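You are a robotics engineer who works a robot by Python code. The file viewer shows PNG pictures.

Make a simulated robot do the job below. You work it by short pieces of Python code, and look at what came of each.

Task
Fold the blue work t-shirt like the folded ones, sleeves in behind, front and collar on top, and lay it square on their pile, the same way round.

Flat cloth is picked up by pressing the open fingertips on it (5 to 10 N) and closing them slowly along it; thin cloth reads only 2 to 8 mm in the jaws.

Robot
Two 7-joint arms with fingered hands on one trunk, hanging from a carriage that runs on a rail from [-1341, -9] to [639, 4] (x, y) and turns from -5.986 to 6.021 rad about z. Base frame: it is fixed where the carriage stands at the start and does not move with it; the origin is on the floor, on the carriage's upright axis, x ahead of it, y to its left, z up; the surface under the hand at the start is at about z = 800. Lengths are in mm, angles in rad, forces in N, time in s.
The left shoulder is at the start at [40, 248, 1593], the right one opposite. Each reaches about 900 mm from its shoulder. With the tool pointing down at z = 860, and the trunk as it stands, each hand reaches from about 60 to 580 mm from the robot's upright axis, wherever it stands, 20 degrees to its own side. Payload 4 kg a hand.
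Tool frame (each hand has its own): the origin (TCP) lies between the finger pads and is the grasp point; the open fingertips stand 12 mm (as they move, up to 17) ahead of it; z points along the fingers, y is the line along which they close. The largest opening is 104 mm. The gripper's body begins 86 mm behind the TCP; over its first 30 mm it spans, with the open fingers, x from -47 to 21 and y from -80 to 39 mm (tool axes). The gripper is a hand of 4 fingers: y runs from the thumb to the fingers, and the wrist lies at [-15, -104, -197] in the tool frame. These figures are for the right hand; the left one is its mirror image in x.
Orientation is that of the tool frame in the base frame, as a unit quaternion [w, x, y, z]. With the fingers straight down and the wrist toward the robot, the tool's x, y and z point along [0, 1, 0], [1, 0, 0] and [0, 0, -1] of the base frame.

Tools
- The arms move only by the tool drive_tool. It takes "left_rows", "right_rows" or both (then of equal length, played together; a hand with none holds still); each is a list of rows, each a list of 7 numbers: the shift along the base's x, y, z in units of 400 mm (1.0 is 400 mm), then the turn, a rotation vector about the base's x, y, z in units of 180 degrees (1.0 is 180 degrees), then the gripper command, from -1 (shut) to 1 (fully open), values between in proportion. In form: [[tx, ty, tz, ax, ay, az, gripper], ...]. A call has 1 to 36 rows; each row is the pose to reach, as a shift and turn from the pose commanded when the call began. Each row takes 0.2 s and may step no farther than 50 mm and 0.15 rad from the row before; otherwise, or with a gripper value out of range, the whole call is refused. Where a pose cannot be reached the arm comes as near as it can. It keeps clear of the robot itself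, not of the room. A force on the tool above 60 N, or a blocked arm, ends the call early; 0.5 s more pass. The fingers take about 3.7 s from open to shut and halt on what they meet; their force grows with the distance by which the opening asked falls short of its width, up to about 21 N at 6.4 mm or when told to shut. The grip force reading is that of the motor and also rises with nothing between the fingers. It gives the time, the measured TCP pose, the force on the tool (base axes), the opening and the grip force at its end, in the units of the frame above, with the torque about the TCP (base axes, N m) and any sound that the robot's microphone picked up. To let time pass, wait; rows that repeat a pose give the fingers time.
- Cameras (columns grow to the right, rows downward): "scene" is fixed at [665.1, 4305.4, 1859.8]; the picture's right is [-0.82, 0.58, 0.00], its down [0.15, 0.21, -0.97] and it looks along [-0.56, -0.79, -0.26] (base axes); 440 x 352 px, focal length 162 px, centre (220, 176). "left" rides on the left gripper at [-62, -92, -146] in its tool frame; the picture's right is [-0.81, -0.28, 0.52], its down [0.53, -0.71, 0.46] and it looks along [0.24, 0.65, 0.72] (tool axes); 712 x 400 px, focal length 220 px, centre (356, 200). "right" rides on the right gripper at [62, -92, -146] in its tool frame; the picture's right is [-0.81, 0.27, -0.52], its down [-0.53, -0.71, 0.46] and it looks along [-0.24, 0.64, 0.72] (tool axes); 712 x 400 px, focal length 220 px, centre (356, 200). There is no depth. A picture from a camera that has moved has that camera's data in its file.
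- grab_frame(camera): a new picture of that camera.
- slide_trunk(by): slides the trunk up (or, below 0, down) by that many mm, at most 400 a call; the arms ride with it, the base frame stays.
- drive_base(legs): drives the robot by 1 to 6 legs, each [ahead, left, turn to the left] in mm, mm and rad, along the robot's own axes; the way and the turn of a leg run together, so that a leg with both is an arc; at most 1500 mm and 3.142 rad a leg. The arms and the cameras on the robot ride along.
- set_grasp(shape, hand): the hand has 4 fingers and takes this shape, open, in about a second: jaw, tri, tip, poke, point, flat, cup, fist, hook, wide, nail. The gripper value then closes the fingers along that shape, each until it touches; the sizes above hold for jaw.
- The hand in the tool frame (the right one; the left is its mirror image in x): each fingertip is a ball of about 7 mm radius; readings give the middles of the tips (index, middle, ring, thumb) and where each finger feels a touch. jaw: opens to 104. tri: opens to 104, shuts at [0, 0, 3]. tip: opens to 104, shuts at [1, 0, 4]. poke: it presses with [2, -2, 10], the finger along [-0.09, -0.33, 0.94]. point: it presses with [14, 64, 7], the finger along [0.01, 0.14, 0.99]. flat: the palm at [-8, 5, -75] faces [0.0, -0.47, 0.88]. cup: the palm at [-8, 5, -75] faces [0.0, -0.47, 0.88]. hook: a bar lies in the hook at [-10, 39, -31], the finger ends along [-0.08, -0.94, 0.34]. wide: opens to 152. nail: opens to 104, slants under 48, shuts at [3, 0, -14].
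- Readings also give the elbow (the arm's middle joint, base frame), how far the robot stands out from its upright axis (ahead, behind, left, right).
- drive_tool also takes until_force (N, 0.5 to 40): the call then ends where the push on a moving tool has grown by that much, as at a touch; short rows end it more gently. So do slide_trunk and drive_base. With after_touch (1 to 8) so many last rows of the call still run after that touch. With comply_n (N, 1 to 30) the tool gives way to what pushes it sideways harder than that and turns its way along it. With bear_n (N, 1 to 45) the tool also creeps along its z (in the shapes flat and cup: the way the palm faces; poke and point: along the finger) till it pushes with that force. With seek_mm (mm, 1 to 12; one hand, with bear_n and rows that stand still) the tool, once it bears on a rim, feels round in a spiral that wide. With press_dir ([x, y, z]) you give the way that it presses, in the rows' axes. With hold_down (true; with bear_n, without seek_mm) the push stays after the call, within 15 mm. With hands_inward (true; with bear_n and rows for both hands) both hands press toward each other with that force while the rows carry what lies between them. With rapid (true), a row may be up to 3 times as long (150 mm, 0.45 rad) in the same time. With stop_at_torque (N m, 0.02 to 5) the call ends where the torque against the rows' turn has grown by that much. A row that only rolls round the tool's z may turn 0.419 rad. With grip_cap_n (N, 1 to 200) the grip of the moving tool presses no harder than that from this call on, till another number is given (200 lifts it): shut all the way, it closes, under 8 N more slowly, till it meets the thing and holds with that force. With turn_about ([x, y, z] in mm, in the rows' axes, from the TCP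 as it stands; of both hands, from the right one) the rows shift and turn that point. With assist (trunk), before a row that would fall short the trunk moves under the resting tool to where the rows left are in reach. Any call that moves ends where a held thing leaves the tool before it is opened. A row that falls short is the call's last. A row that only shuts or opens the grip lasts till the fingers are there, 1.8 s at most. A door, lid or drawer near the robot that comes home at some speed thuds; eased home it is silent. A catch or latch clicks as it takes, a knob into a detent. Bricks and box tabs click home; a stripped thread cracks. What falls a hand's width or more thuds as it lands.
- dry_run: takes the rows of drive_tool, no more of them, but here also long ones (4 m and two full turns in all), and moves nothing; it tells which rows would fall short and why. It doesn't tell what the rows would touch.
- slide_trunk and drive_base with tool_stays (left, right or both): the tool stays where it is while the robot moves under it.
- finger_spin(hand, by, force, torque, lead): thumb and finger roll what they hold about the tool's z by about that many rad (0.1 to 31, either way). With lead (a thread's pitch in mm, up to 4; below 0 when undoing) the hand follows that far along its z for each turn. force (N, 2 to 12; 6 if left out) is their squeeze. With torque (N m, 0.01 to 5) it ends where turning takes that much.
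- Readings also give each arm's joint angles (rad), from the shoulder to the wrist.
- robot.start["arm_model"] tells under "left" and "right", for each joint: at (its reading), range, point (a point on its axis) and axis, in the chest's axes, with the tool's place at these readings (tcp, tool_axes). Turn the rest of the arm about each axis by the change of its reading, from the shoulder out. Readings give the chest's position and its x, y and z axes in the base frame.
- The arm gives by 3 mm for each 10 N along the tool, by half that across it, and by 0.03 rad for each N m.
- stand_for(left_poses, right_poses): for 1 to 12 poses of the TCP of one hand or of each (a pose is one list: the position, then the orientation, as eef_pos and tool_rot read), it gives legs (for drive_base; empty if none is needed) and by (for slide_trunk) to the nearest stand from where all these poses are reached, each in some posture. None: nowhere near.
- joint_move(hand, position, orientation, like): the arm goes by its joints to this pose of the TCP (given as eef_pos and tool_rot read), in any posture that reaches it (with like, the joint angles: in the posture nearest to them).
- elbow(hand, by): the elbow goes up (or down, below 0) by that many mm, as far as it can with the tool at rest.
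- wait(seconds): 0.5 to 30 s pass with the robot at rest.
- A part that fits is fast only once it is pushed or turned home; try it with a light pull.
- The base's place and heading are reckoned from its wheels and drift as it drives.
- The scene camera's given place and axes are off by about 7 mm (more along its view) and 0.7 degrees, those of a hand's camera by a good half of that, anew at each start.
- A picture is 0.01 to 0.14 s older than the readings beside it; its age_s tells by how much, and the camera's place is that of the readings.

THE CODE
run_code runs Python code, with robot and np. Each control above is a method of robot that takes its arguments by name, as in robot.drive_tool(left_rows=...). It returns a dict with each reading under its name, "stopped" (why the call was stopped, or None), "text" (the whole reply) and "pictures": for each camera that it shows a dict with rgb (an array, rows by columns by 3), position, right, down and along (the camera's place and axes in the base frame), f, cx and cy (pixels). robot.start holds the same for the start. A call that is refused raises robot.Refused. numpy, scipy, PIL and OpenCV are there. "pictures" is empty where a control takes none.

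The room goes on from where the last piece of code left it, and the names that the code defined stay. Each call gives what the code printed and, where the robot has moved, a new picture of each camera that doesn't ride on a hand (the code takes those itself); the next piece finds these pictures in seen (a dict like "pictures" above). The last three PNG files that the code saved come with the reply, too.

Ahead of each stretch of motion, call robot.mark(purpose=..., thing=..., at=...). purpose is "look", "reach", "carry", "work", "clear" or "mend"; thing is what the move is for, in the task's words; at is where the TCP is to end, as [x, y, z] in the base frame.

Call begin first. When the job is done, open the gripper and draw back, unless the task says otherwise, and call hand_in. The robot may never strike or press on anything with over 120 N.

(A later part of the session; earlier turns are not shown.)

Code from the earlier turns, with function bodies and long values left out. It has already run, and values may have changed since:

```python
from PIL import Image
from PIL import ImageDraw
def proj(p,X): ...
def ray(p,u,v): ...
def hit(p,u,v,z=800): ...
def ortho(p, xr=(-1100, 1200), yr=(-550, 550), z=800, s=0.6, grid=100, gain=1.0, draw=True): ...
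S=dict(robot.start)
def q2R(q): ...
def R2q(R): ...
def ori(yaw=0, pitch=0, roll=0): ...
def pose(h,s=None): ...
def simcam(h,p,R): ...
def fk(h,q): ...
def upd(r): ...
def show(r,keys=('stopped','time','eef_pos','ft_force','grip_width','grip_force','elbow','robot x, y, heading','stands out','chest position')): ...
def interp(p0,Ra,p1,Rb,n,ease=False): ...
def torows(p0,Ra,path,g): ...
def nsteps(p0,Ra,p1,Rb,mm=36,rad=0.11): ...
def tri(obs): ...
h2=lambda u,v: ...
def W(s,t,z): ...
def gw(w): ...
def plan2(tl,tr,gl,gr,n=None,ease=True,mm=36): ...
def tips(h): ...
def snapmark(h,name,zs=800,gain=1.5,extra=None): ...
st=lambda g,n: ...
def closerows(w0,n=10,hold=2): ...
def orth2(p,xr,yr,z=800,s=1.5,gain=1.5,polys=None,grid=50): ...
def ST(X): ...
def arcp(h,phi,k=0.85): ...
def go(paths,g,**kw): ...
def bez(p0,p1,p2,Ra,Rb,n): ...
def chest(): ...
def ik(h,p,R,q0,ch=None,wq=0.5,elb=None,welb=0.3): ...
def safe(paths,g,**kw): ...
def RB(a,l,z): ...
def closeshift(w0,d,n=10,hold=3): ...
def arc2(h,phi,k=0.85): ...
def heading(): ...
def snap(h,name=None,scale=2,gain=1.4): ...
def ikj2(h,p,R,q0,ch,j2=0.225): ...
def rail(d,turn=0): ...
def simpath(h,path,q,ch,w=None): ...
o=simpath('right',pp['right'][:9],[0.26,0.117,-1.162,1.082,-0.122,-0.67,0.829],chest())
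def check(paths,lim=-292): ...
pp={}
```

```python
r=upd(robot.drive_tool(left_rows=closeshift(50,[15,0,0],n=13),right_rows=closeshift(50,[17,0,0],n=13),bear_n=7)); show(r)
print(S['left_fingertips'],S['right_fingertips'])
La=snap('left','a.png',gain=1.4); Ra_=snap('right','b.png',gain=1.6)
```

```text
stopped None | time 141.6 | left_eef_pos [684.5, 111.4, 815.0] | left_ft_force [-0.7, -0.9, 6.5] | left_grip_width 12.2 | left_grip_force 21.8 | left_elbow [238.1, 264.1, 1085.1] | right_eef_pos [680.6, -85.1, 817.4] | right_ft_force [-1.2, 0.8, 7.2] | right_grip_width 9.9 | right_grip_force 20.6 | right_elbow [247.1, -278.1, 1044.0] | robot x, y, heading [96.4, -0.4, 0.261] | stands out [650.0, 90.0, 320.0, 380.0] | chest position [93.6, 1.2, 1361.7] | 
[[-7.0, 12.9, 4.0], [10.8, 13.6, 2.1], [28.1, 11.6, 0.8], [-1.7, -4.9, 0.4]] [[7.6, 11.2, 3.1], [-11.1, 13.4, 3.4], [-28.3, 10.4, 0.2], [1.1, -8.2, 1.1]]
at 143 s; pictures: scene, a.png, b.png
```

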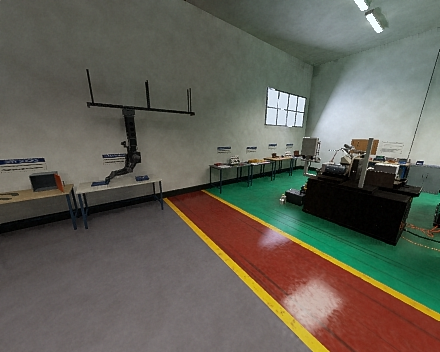

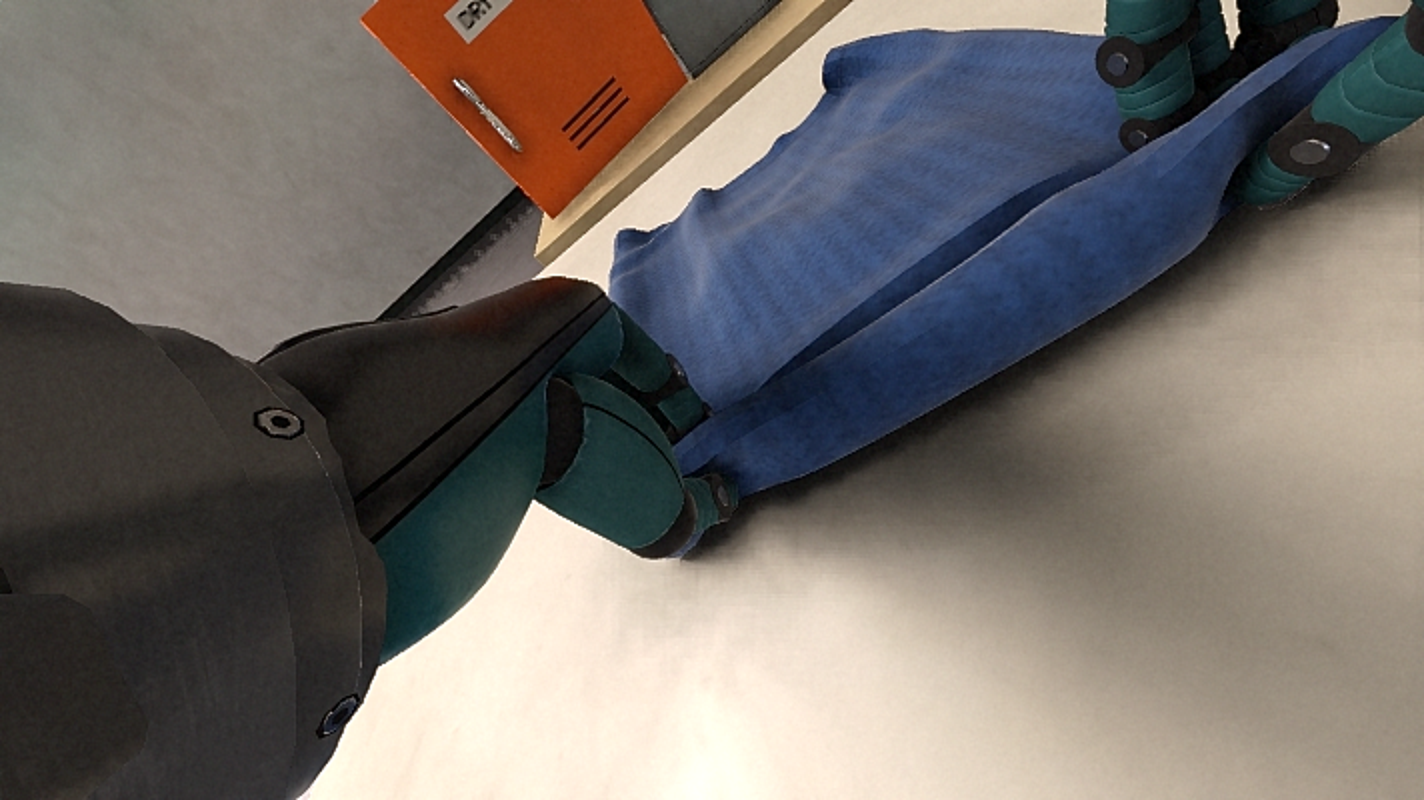

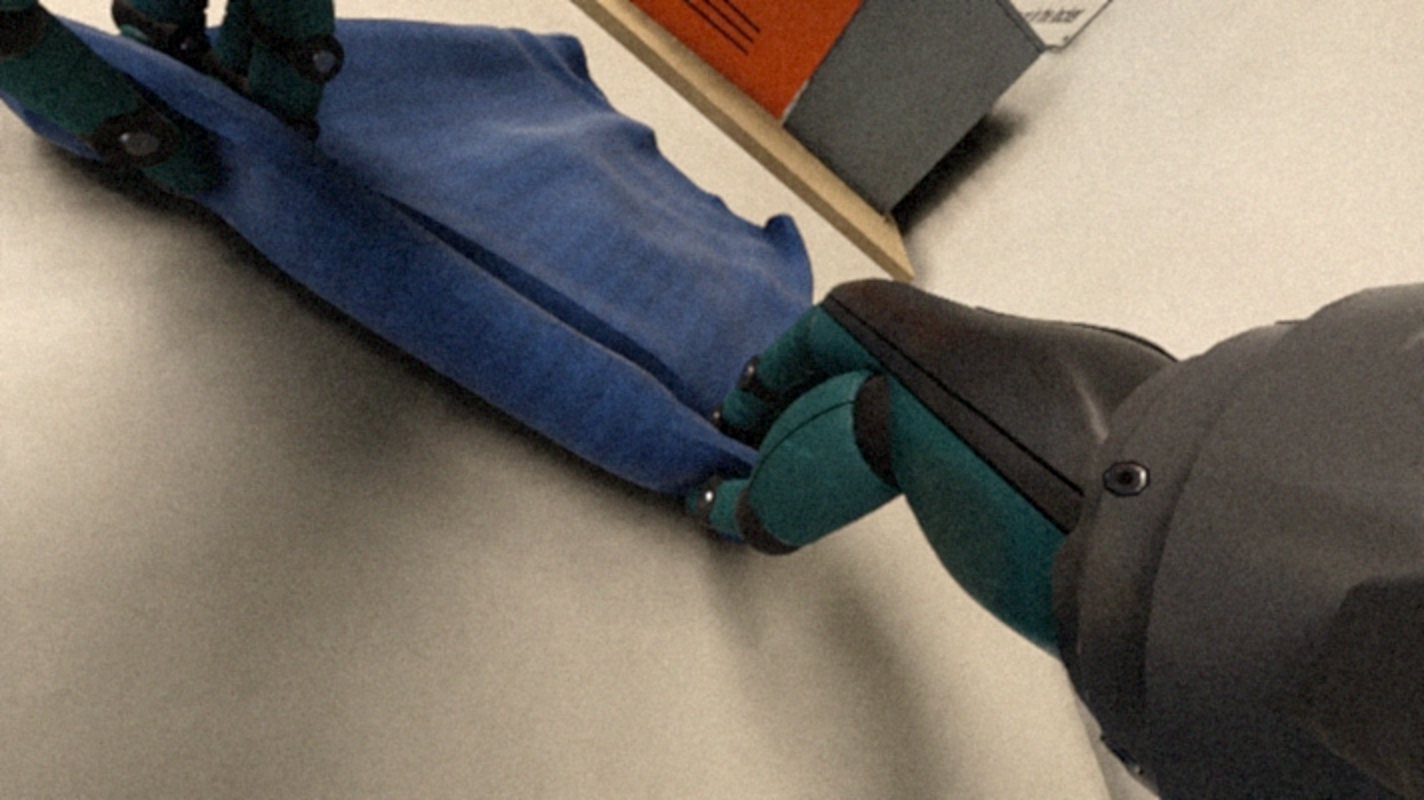

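```python
robot.mark(purpose='carry',thing='folded t-shirt to the pile',at=[-103,228,868])
pp={}
for h,T in(('left',[712,112,890]),('right',[709,-86,892])):
    p,R=pose(h); pp[h]=bez(p,p+[4,0,40],T,R,ori(-1,2),6)
if check(pp,-295):
    r=safe(pp,-1)
    if r and not r['stopped'] and S['right_elbow'][1]>-300:
        r=upd(robot.slide_trunk(by=276)); show(r)
        La=snap('left','a.png',gain=1.4); Ra_=snap('right','b.png',gain=1.6)
        sc=robot.grab_frame(camera='scene')['pictures']['scene']
        Image.fromarray(sc['rgb']).crop((80,130,170,200)).resize((1080,840),Image.BICUBIC).save('c.png')
```

```text
left worst elbow y 259 err 0.0 end [ 0.66 -0.09 -0.76  1.    0.12 -1.01  0.47]
right worst elbow y -280 err 0.0 end [ 0.2   0.24 -0.26  1.62 -0.04 -1.24  0.58]
stopped None | time 144.6 | left_eef_pos [709.0, 112.9, 885.3] | left_ft_force [-0.3, -0.6, 0.1] | left_grip_width 11.5 | left_grip_force 21.2 | left_joint angles [0.737, -0.026, -0.93, 0.99, 0.239, -0.991, 0.579] | left_elbow [298.9, 280.1, 1134.1] | right_eef_pos [706.6, -86.9, 888.9] | right_ft_force [-0.2, 0.3, -0.2] | right_grip_width 7.7 | right_grip_force 21.1 | right_joint angles [0.201, 0.239, -0.26, 1.618, -0.035, -1.236, 0.576] | right_elbow [303.9, -271.0, 1056.9] | stands out [680.0, 90.0, 320.0, 390.0] | chest position [93.0, 1.1, 1361.6] | 
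stopped None | time 148.6 | left_eef_pos [709.3, 112.4, 1160.8] | left_ft_force [-0.4, -0.5, -0.2] | left_grip_width 11.5 | left_grip_force 20.9 | left_elbow [297.9, 278.9, 1410.1] | right_eef_pos [706.1, -87.1, 1163.8] | right_ft_force [-0.2, 0.2, -0.6] | right_grip_width 7.7 | right_grip_force 21.1 | right_elbow [303.0, -272.1, 1332.1] | robot x, y, heading [96.4, -0.4, 0.261] | stands out [680.0, 90.0, 320.0, 390.0] | chest position [93.1, 1.1, 1637.4] |
at 150 s; pictures: scene, a.png, b.png, c.png
```

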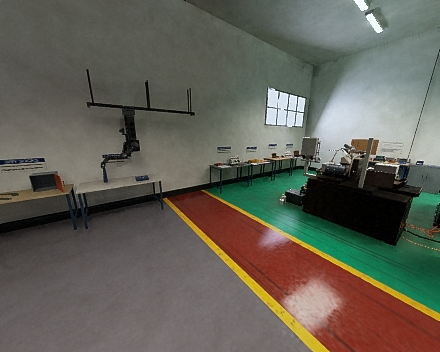

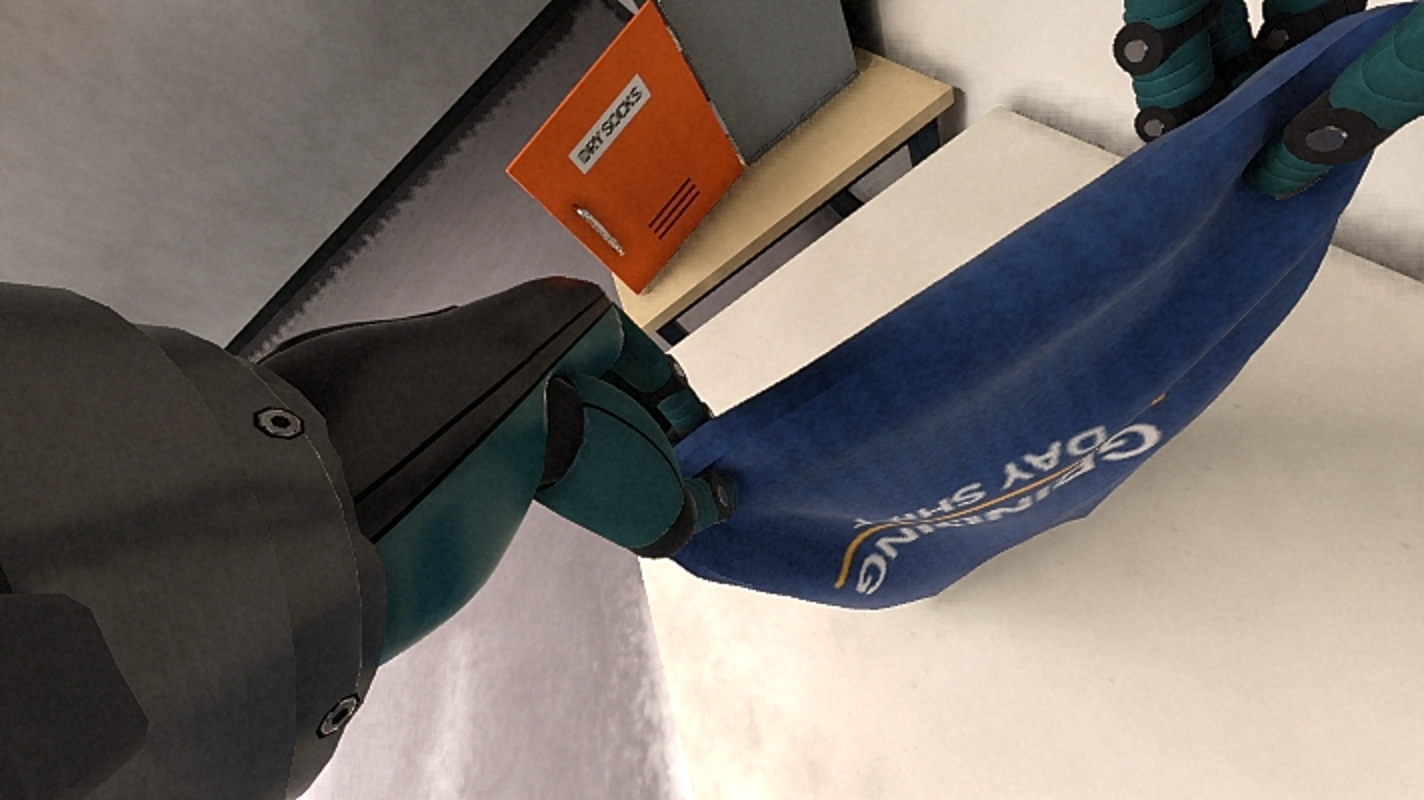

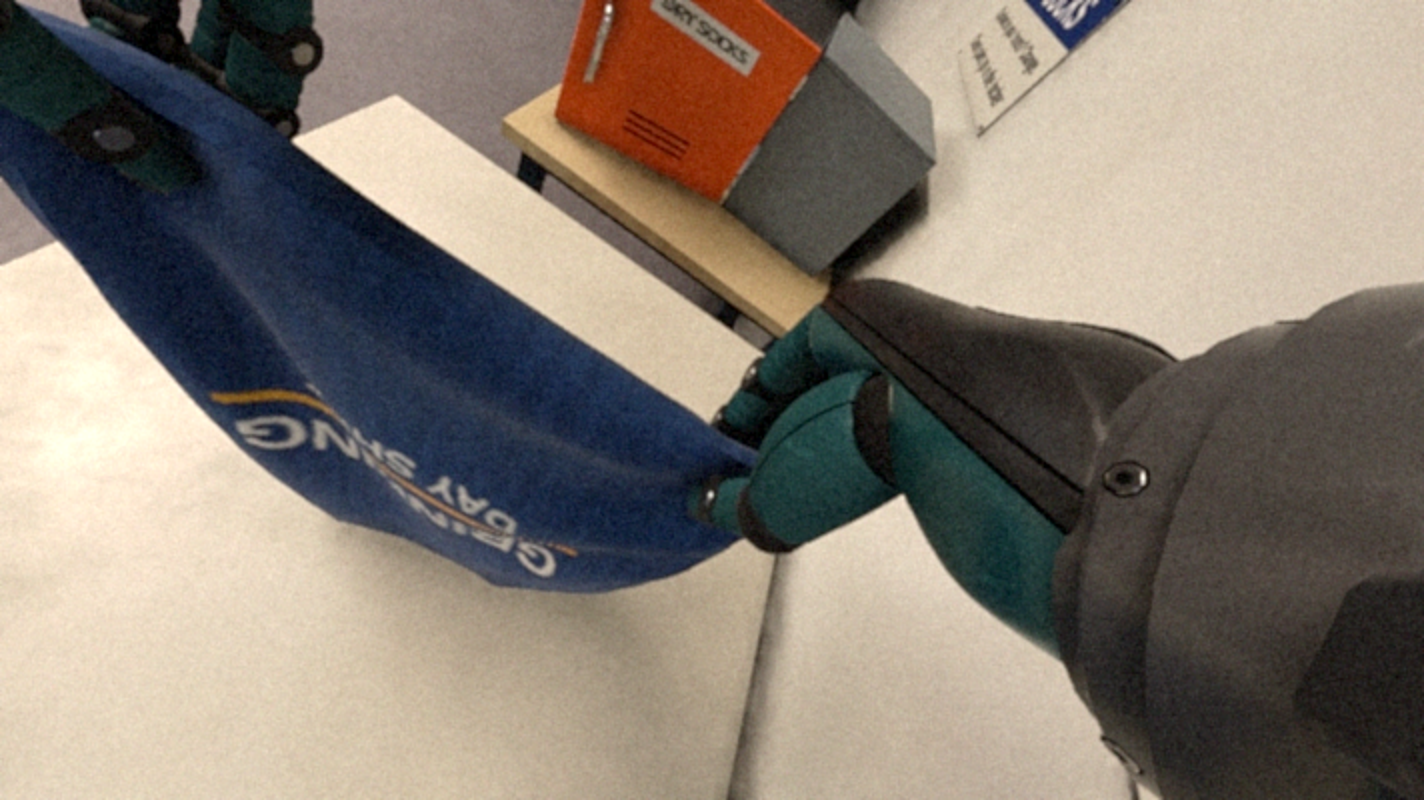

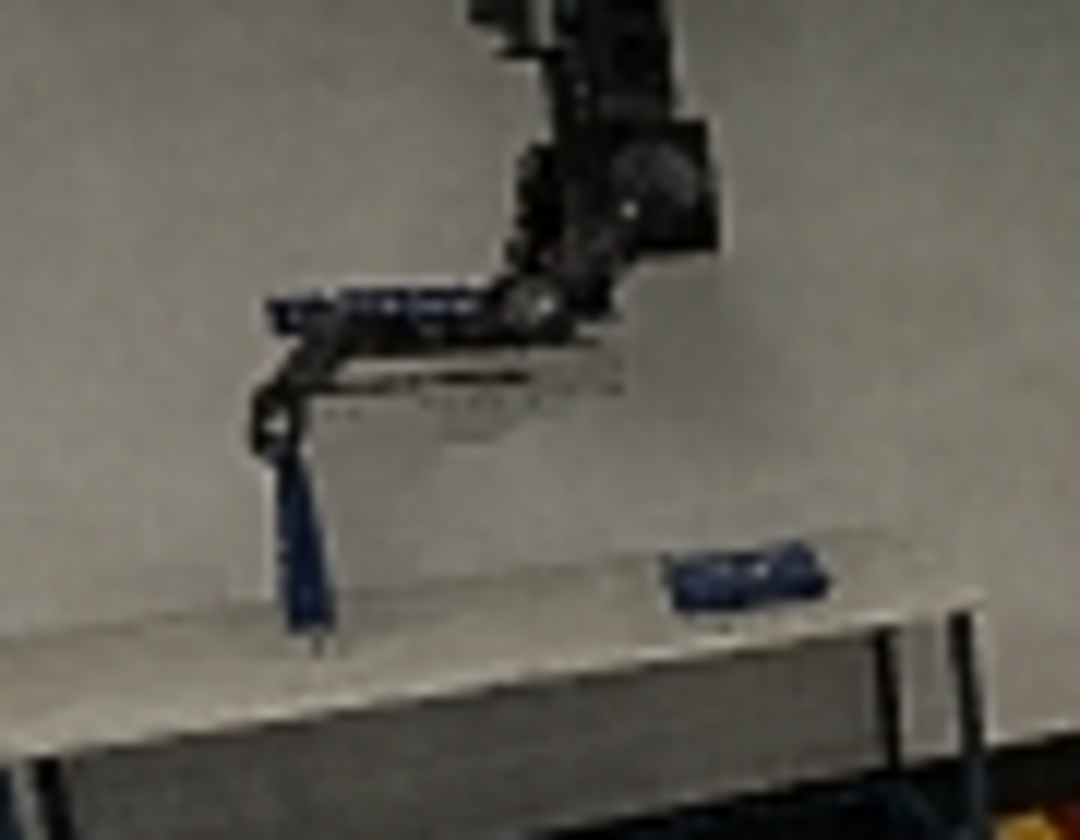

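```python
print(tri([(La,h2(938,596)),(Ra_,h2(340,518))]),tri([(La,h2(1090,514)),(Ra_,h2(492,586))]))
r=upd(robot.drive_base(legs=[rail(-113,np.radians(86.5)-heading())])); show(r); print(np.degrees(heading()))
La=snap('left','a.png',gain=1.4)
YP=86.5; u=np.array([np.cos(np.radians(YP)),np.sin(np.radians(YP)),0]); v=np.array([-u[1],u[0],0])
def PL(y,z,lat=0):   # point on the pile's middle line at world y
    return np.array([-13,80,0])+u*(y-80)/u[1]+v*lat+[0,0,z]
HS=99.5
def both(M,yaw,pit):
    vv=np.array([-np.sin(np.radians(yaw)),np.cos(np.radians(yaw)),0])
    return {'left':(M+vv*HS-[0,0,1.2],ori(yaw,pit)),'right':(M-vv*HS+[0,0,1.2],ori(yaw,pit))}
M0=(pose('left')[0]+pose('right')[0])/2; d=pose('left')[0]-pose('right')[0]; yaw0=np.degrees(np.arctan2(d[1],d[0]))-90
print(M0,yaw0,np.linalg.norm(d))
def inpath(n,yend=-112,zend=1200,pend=45):
    P_={'left':[],'right':[]}
    E=PL(yend,zend); C=PL(330,1225)
    for i in range(1,n+1):
        t=i/n; t=3*t*t-2*t**3
        M=(1-t)**2*M0+2*t*(1-t)*C+t*t*E
        b=both(M,yaw0+(YP-yaw0)*min(1,t*1.6),2+(pend-2)*t**1.5)
        for h in P_: P_[h].append(b[h])
    return P_
pin=inpath(34)
for h in pin:
    o=simpath(h,pin[h],S[h+'_joint angles'],chest())
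    for k in range(3,34,5): print(h,pin[h][k][0].round(),o[k][0],round(o[k][1],1),o[k][2][3].round())
print(go(pin,-1,dry=True)['text'])
```

```text
(array([672. ,  74.1, 894.8]), [np.float64(2.6), np.float64(3.0)]) (array([672.3, -45.3, 910.8]), [np.float64(0.2), np.float64(0.2)])
stopped None | time 153.6 | left_eef_pos [99.5, 619.4, 1160.6] | left_ft_force [0.3, -0.6, -0.1] | left_grip_width 8.3 | left_grip_force 21.1 | left_elbow [-188.9, 282.9, 1409.9] | right_eef_pos [288.2, 553.0, 1164.0] | right_ft_force [-0.5, -0.3, -0.7] | right_grip_width 7.4 | right_grip_force 20.8 | right_elbow [333.9, 112.0, 1333.1] | robot x, y, heading [11.5, 0.2, 1.512] | stands out [680.0, 90.0, 320.0, 390.0] | chest position [7.7, -0.2, 1637.2] | 
86.46834082703178
[ 193.85  586.2  1162.3 ] 70.61398330470965 200.07051256994367
left [  85.  598. 1166.] [ 0.67  0.05 -0.93  1.17  0.21 -1.06  0.63] 0.0 [-216.  270. 1393.]
left [  36.  518. 1180.] [ 0.49  0.24 -0.92  1.6   0.17 -1.29  0.73] 0.0 [-282.  226. 1363.]
left [ -23.  389. 1195.] [ 0.26  0.45 -0.91  2.05  0.15 -1.54  0.88] 0.0 [-351.  158. 1349.]
left [ -74.  229. 1205.] [-0.04  0.64 -0.95  2.42  0.09 -1.71  1.08] 0.0 [-412.   73. 1362.]
left [-106.   70. 1205.] [-0.48  0.66 -0.97  2.5  -0.15 -1.7   1.08] 27.3 [-424.  -43. 1389.]
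left [-120.  -55. 1201.] [-0.75  0.79 -1.1   2.5  -0.31 -1.57  1.23] 21.4 [-458.  -90. 1446.]
left [-124. -106. 1199.] [-0.87  0.84 -1.11  2.5  -0.36 -1.5   1.28] 6.7 [-472. -103. 1475.]
right [ 274.  535. 1168.] [ 0.15  0.25 -0.28  1.7  -0.04 -1.26  0.58] 0.0 [ 333.   97. 1328.]
right [ 229.  466. 1183.] [ 0.    0.25 -0.33  1.94 -0.06 -1.39  0.59] 0.0 [ 330.   50. 1320.]
right [ 173.  355. 1198.] [-0.2   0.26 -0.43  2.22 -0.1  -1.56  0.6 ] 0.0 [ 328.  -15. 1321.]
right [ 125.  213. 1207.] [-0.45  0.31 -0.61  2.44 -0.2  -1.69  0.65] 0.0 [ 334.  -94. 1343.]
right [  93.   58. 1208.] [-0.87  0.26 -0.76  2.5  -0.48 -1.62  0.65] 11.0 [ 307. -208. 1414.]
right [  78.  -67. 1204.] [-1.14  0.41 -0.85  2.5  -0.56 -1.49  0.82] 0.0 [ 349. -252. 1491.]
right [  75. -118. 1201.] [-1.14  0.51 -0.93  2.45 -0.55 -1.48  0.97] 0.0 [ 378. -244. 1498.]
left hand would fall short: row 21, 22, 23, 24, 25, 26, 27, 28, 29, 30, 31, 32, 33, 34 (row 21: joint 4 at its end (1 is at the shoulder); short by 5.0 mm and 0.0 rad; the last pose is in reach with the trunk moved by -600.0 mm; with assist the robot looks for a place from which the rows are in reach)
right hand would fall short: row 22, 23, 24, 25, 26, 27, 28, 29 (row 22: joint 4 at its end (1 is at the shoulder); short by 11.0 mm and 0.017 rad; another posture of the arm reaches the last pose; with assist the robot looks for a place from which the rows are in reach)
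left fingertips at the last pose, as now bent (base frame): [[-119.0, -101.0, 1188.0], [-135.0, -99.0, 1189.0], [-152.0, -98.0, 1193.0], [-124.0, -111.0, 1203.0]]
right fingertips at the last pose, as now bent (base frame): [[70.0, -112.0, 1190.0], [86.0, -113.0, 1192.0], [103.0, -115.0, 1196.0], [70.0, -124.0, 1205.0]]
at 154 s; pictures: scene, a.png
```

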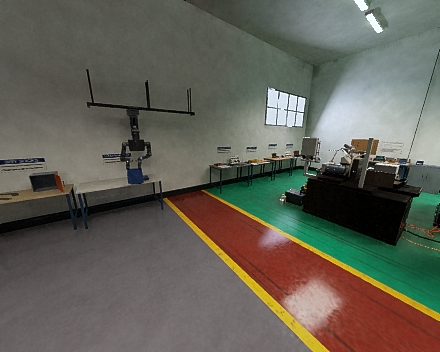

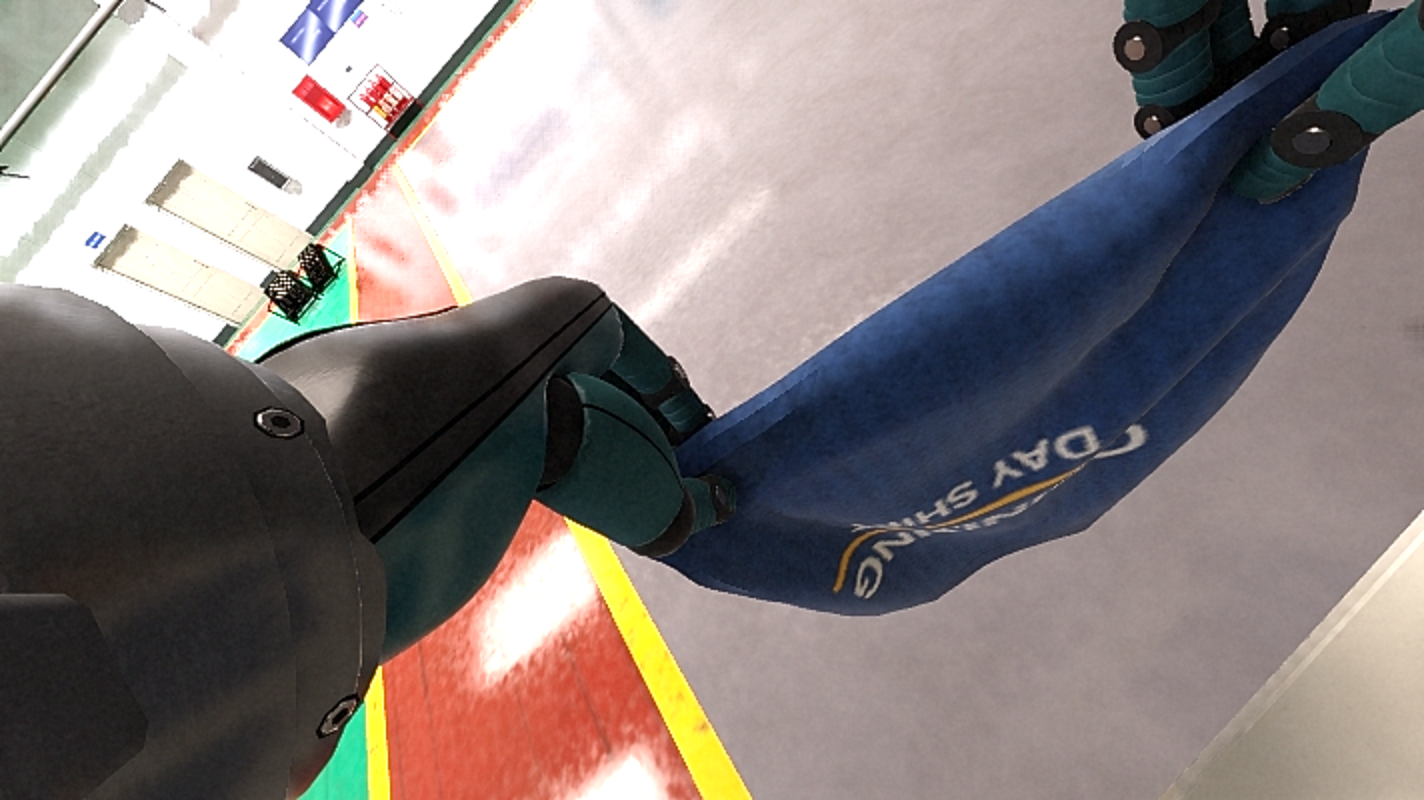

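```python
sc=robot.grab_frame(camera='scene')['pictures']['scene']
im=Image.fromarray(sc['rgb']).crop((110,140,165,200)).resize((55*16,60*16),Image.BICUBIC); dr=ImageDraw.Draw(im)
for h in('left','right'):
    for dz in(0,-280,-330,-380):
        uu,vv=proj(sc,pose(h)[0]+[0,0,dz])[0]; uu=(uu-110)*16; vv=(vv-140)*16; dr.ellipse([uu-4,vv-4,uu+4,vv+4],outline='red')
im.save('c.png')
def inpath(n,yend,z,prof):
    P_={'left':[],'right':[]}
    E=PL(yend,z); C=PL(330,z+5)
    for i in range(1,n+1):
        t=i/n; t=3*t*t-2*t**3
        M=(1-t)**2*M0+2*t*(1-t)*C+t*t*E
        b=both(M,yaw0+(YP-yaw0)*min(1,t*1.6),np.interp(-M[1],[-a for a,b in prof],[b for a,b in prof]))
        for h in P_: P_[h].append(b[h])
    return P_
for name,prof in(('low',[(586,2),(250,-6),(90,-6),(0,5),(-120,26)]),('high',[(586,2),(300,35),(100,58),(-120,62)])):
  for xr in(7.7,-18):
    pin=inpath(34,-118,1192,prof)
    ch=(np.array([xr,0,1637.]),chest()[1])
    for h in pin:
        o=simpath(h,pin[h],S[h+'_joint angles'],ch)
        print(name,xr,h,'err',round(max(x[1] for x in o),1),'max j4',round(max(x[0][3] for x in o),2),'min j6',round(min(x[0][5] for x in o),2),'elbow y',round(min(x[2][3,1] for x in o)),o[-1][0])
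  print(go(pin,-1,dry=True)['text'][:600])
```

```text
low 7.7 left err 0.0 max j4 2.44 min j6 -1.49 elbow y -74 [-0.72  0.92 -1.5   2.41 -0.86 -1.49  1.6 ]
low 7.7 right err 0.0 max j4 2.43 min j6 -1.31 elbow y -239 [-1.14  0.64 -1.13  2.34 -1.01 -1.31  1.32]
low -18 left err 0.0 max j4 2.4 min j6 -1.57 elbow y -78 [-0.65  0.82 -1.57  2.38 -0.84 -1.56  1.58]
low -18 right err 0.0 max j4 2.47 min j6 -1.3 elbow y -239 [-1.14  0.74 -1.11  2.39 -0.98 -1.3   1.37]
every row is in reach
left fingertips at the last pose, as now bent (base frame): [[-119.0, -103.0, 1182.0], [-135.0, -102.0, 1183.0], [-152.0, -102.0, 1187.0], [-125.0, -118.0, 1193.0]]
right fingertips at the last pose, as now bent (base frame): [[70.0, -114.0, 1185.0], [86.0, -116.0, 1186.0], [103.0, -120.0, 1190.0], [70.0, -131.0, 1195.0]]
high 7.7 left err 0.0 max j4 2.47 min j6 -1.91 elbow y -55 [-0.62  0.86 -1.11  2.46  0.17 -1.6   1.27]
high 7.7 right err 0.0 max j4 2.4 min j6 -2.0 elbow y -138 [-0.63  0.64 -1.13  2.39  0.08 -1.73  1.23]
high -18 left err 0.0 max j4 2.44 min j6 -1.95 elbow y -60 [-0.58  0.76 -1.16  2.43  0.15 -1.66  1.29]
high -18 right err 0.0 max j4 2.45 min j6 -2.0 elbow y -157 [-0.75  0.69 -1.    2.43  0.07 -1.69  1.15]
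every row is in reach
left fingertips at the last pose, as now bent (base frame): [[-119.0, -110.0, 1179.0], [-135.0, -108.0, 1179.0], [-152.0, -106.0, 1183.0], [-125.0, -116.0, 1196.0]]
right fingertips at the last pose, as now bent (base frame): [[69.0, -121.0, 1181.0], [85.0, -122.0, 1183.0], [102.0, -123.0, 1187.0], [70.0, -129.0, 1199.0]]
at 154 s; pictures: scene, c.png
```

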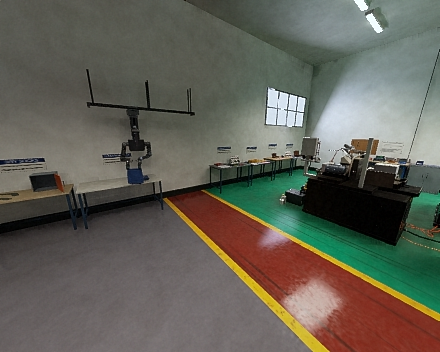

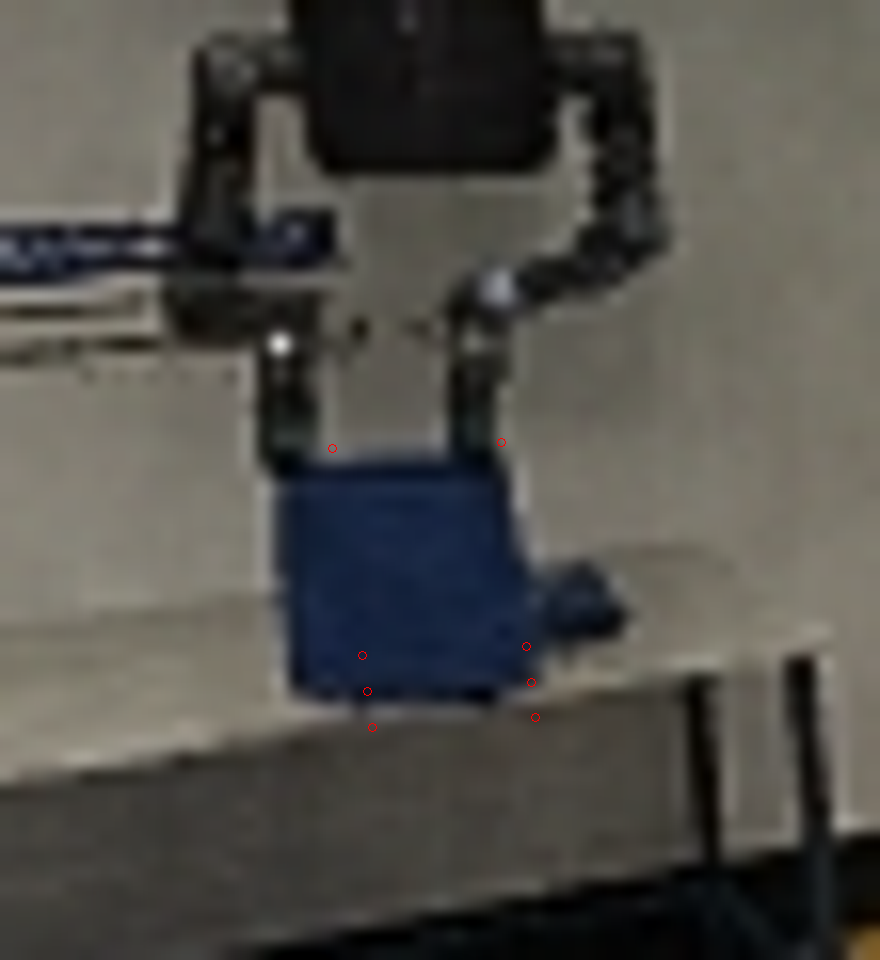

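```python
pin=inpath(36,-132,1190,[(586,2),(300,30),(100,55),(-135,60)])
if check(pin,-270):
    r=safe(pin,-1)
    if r:
        La=snap('left','a.png',gain=1.4); Ra_=snap('right','b.png',gain=1.6)
```

```text
left worst elbow y -58 err 0.0 end [-0.64  0.87 -1.16  2.46  0.08 -1.56  1.31]
right worst elbow y -167 err 0.0 end [-0.76  0.62 -1.09  2.39 -0.06 -1.68  1.18]
stopped None | time 161.7 | left_eef_pos [-125.6, -126.6, 1188.7] | left_ft_force [-2.9, 0.1, 2.3] | left_grip_width 7.4 | left_grip_force 21.5 | left_joint angles [-0.668, 0.871, -1.138, 2.457, 0.068, -1.555, 1.295] | left_elbow [-474.9, -63.1, 1447.8] | right_eef_pos [72.9, -138.1, 1191.4] | right_ft_force [-0.1, -0.2, -0.5] | right_grip_width 6.4 | right_grip_force 21.1 | right_joint angles [-0.792, 0.606, -1.058, 2.386, -0.073, -1.682, 1.148] | right_elbow [408.9, -175.0, 1429.0] | stands out [250.0, 230.0, 550.0, 490.0] | chest position [7.7, -0.2, 1637.3] |
at 162 s; pictures: scene, a.png, b.png
```

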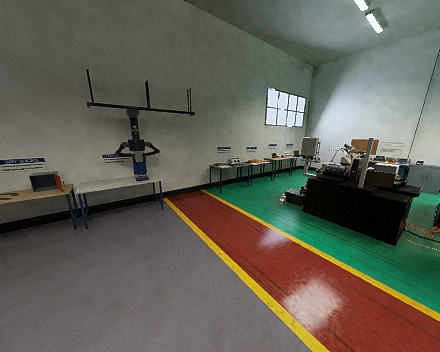

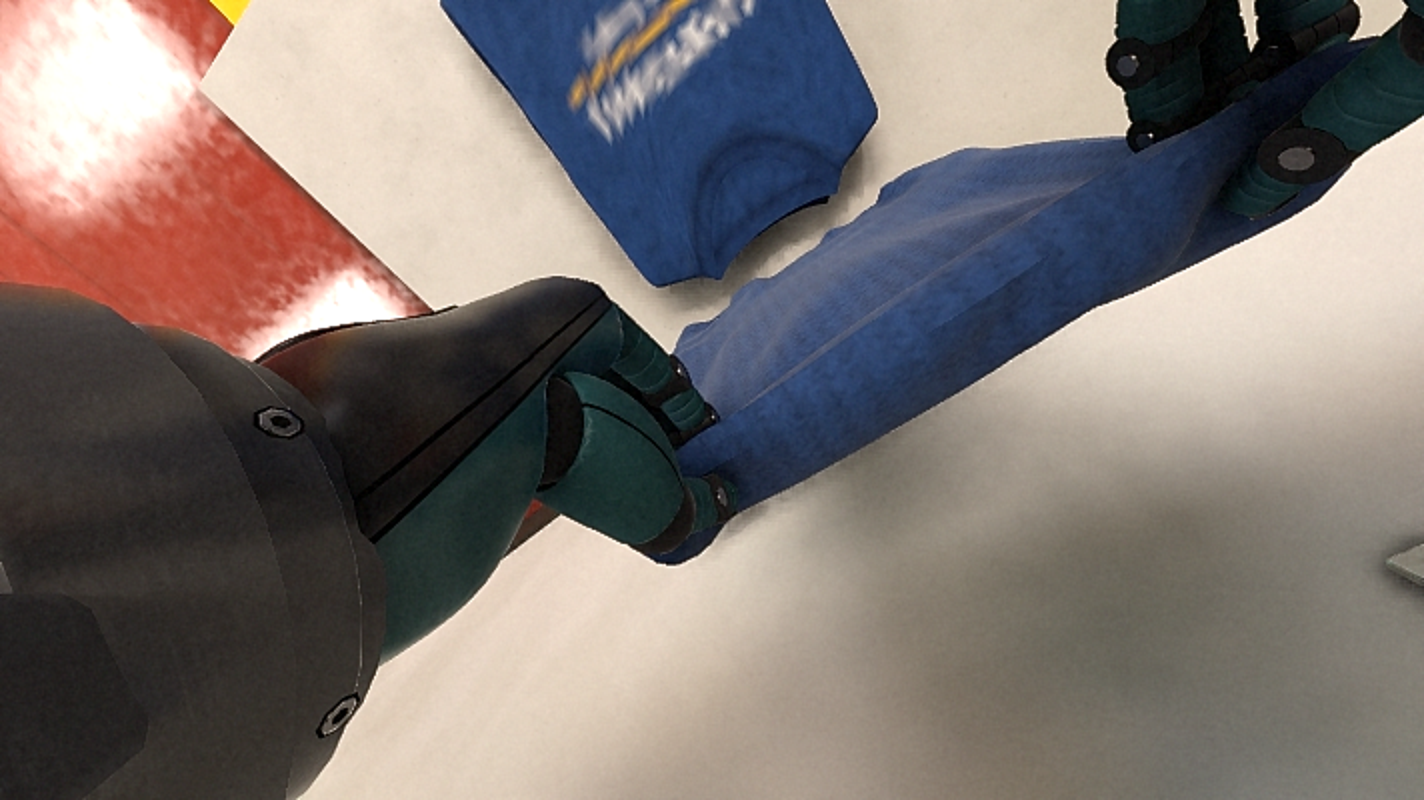

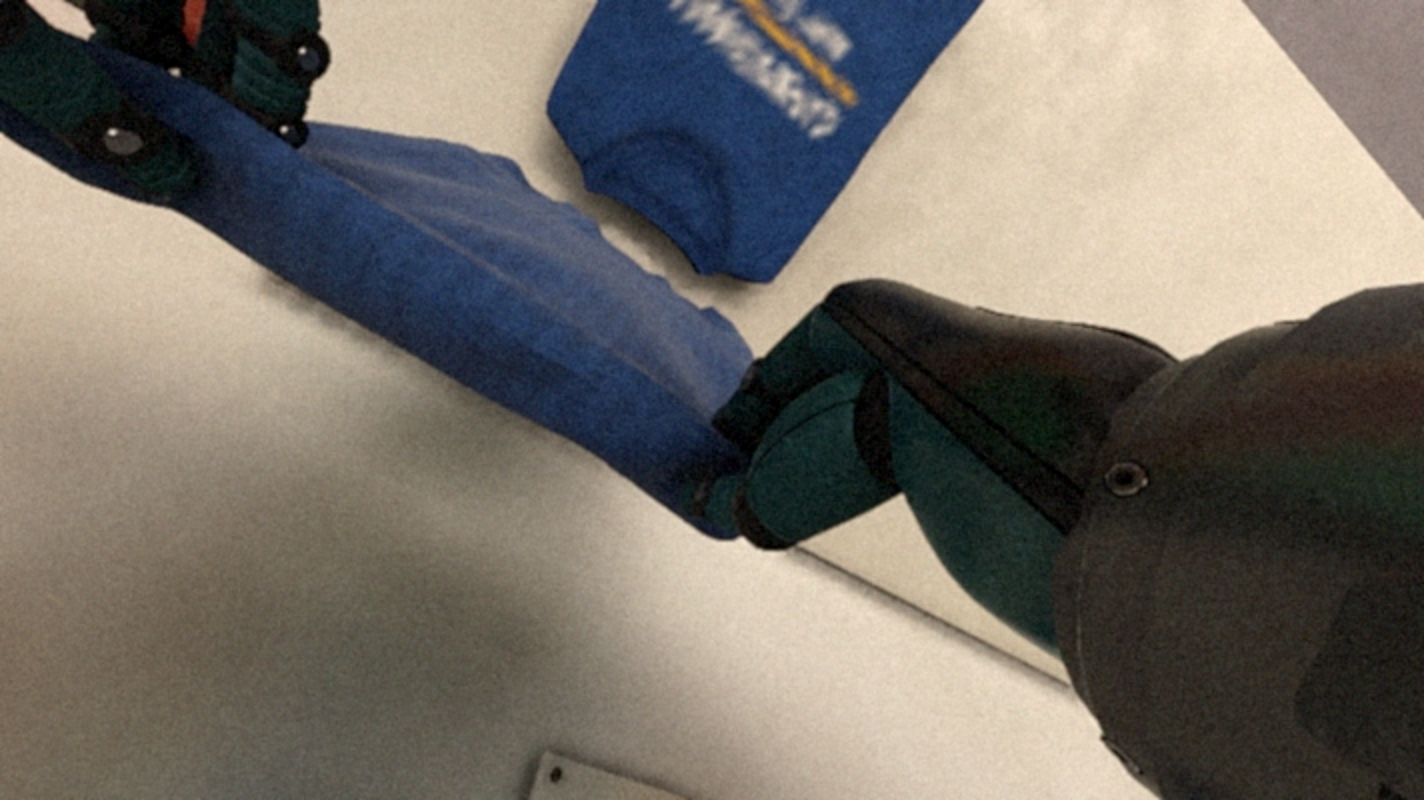

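```python
PILE=[(130,240),(-140,259),(-163,-63),(-98,-101),(48,-108),(116,-80)]
kw=dict(s=1.4,gain=1.7,polys=[PILE],grid=50)
a=np.hstack([np.array(orth2(La,(-250,200),(-250,150),z=848,**kw)),np.array(orth2(Ra_,(-250,200),(-250,150),z=848,**kw))])
b=np.hstack([np.array(orth2(La,(-250,200),(-250,150),z=885,**kw)),np.array(orth2(Ra_,(-250,200),(-250,150),z=885,**kw))])
Image.fromarray(np.vstack([a,b])).save('c.png')
print(tri([(La,h2(968,149)),(Ra_,h2(752,355))]),tri([(La,h2(686,325)),(Ra_,h2(517,160))]),tri([(La,h2(885,186)),(Ra_,h2(712,307))]))
from scipy.interpolate import PchipInterpolator
WP=np.array([(-132,1190,60),(-126,1165,60),(-100,1143,59),(-60,1118,58),(-15,1085,57),(35,1040,56),(100,980,54),(160,925,52)],float)
sarc=np.r_[0,np.cumsum(np.linalg.norm(np.diff(WP[:,:2],axis=0),axis=1))]
F=PchipInterpolator(sarc,WP)
n=26; lay={'left':[],'right':[]}
for i in range(1,n+1):
    t=i/n; t=0.7*t+0.3*(3*t*t-2*t**3)
    y,z,pit=F(t*sarc[-1]); b=both(PL(y,z),YP,pit)
    for h in lay: lay[h].append(b[h])
print(check(lay,-270),go(lay,-1,dry=True)['text'])
```

```text
(array([ 117.6, -131.7,  952.7]), [np.float64(0.5), np.float64(0.4)]) (array([-154.8, -106.6,  879.8]), [np.float64(1.0), np.float64(1.1)]) (array([  66.9, -119.8,  913.6]), [np.float64(0.6), np.float64(0.6)])
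left worst elbow y -62 err 0.0 end [-0.02  0.4  -0.93  1.37  0.46 -1.23  0.76]
right worst elbow y -173 err 0.0 end [-0.09  0.22 -0.8   1.32  0.29 -1.3   0.71]
True every row is in reach
left fingertips at the last pose, as now bent (base frame): [[-101.0, 170.0, 913.0], [-117.0, 172.0, 913.0], [-134.0, 173.0, 917.0], [-108.0, 161.0, 929.0]]
right fingertips at the last pose, as now bent (base frame): [[87.0, 158.0, 915.0], [104.0, 157.0, 917.0], [120.0, 155.0, 921.0], [87.0, 148.0, 931.0]]
at 162 s; pictures: scene, c.png
```

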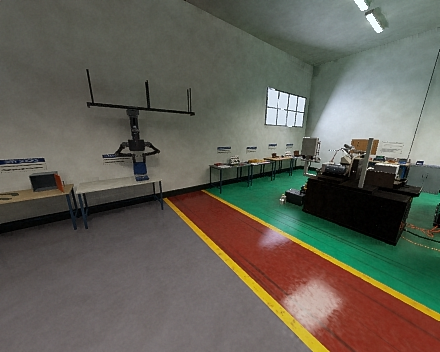

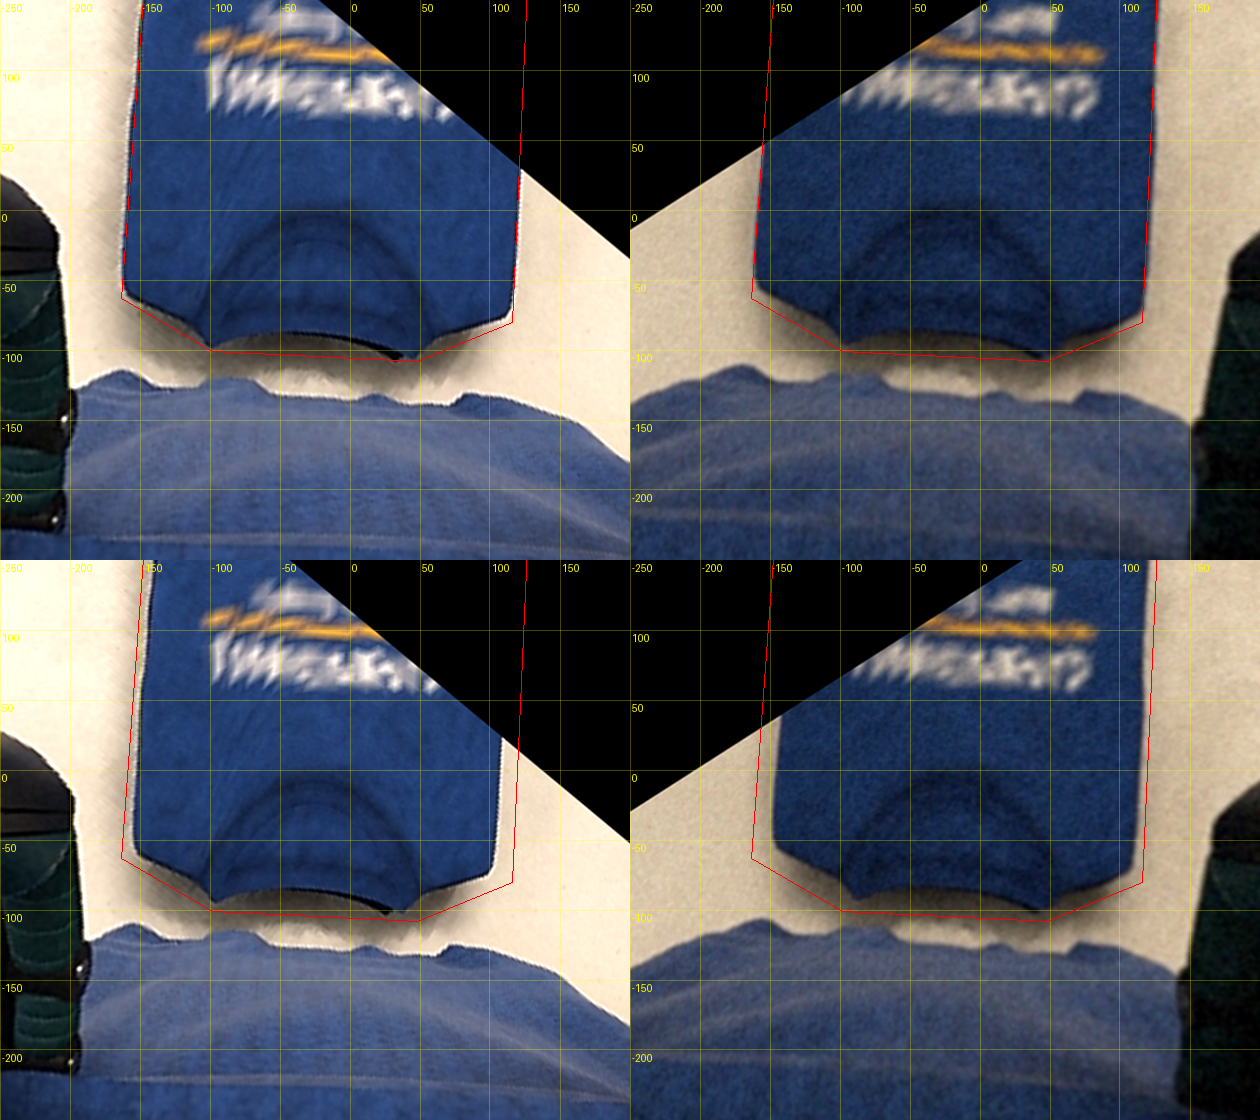

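```python
WP=np.array([(-132,1190,60),(-131,1160,60),(-122,1135,60),(-88,1116,59),(-40,1087,58),(10,1047,57),(70,996,55),(125,950,53),(172,915,52)],float)
sarc=np.r_[0,np.cumsum(np.linalg.norm(np.diff(WP[:,:2],axis=0),axis=1))]
F=PchipInterpolator(sarc,WP)
n=26; lay={'left':[],'right':[]}
for i in range(1,n+1):
    t=i/n; t=0.7*t+0.3*(3*t*t-2*t**3)
    y,z,pit=F(t*sarc[-1]); b=both(PL(y,z),YP,pit)
    for h in lay: lay[h].append(b[h])
if check(lay,-270):
    r=safe(lay,-1)
    La=snap('left','a.png',gain=1.4); Ra_=snap('right','b.png',gain=1.6)
    Image.fromarray(np.hstack([np.array(orth2(La,(-250,200),(-200,350),z=865,**kw)),np.array(orth2(Ra_,(-250,200),(-200,350),z=865,**kw))])).save('c.png')
```

```text
left worst elbow y -63 err 0.0 end [ 0.01  0.37 -0.93  1.3   0.47 -1.21  0.73]
right worst elbow y -173 err 0.0 end [-0.05  0.19 -0.8   1.25  0.3  -1.27  0.69]
stopped None | time 167.9 | left_eef_pos [-106.4, 179.4, 914.3] | left_ft_force [-2.6, -0.3, 2.1] | left_grip_width 7.4 | left_grip_force 20.6 | left_joint angles [0.01, 0.365, -0.92, 1.299, 0.468, -1.215, 0.721] | left_elbow [-329.0, 82.0, 1325.9] | right_eef_pos [92.7, 165.9, 915.9] | right_ft_force [0.1, -0.3, -0.1] | right_grip_width 6.4 | right_grip_force 21.2 | right_joint angles [-0.051, 0.19, -0.792, 1.243, 0.295, -1.274, 0.682] | right_elbow [298.1, 27.1, 1314.0] | stands out [320.0, 90.0, 420.0, 370.0] | chest position [7.8, -0.3, 1637.4] |
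at 169 s; pictures: scene, a.png, b.png, c.png
```

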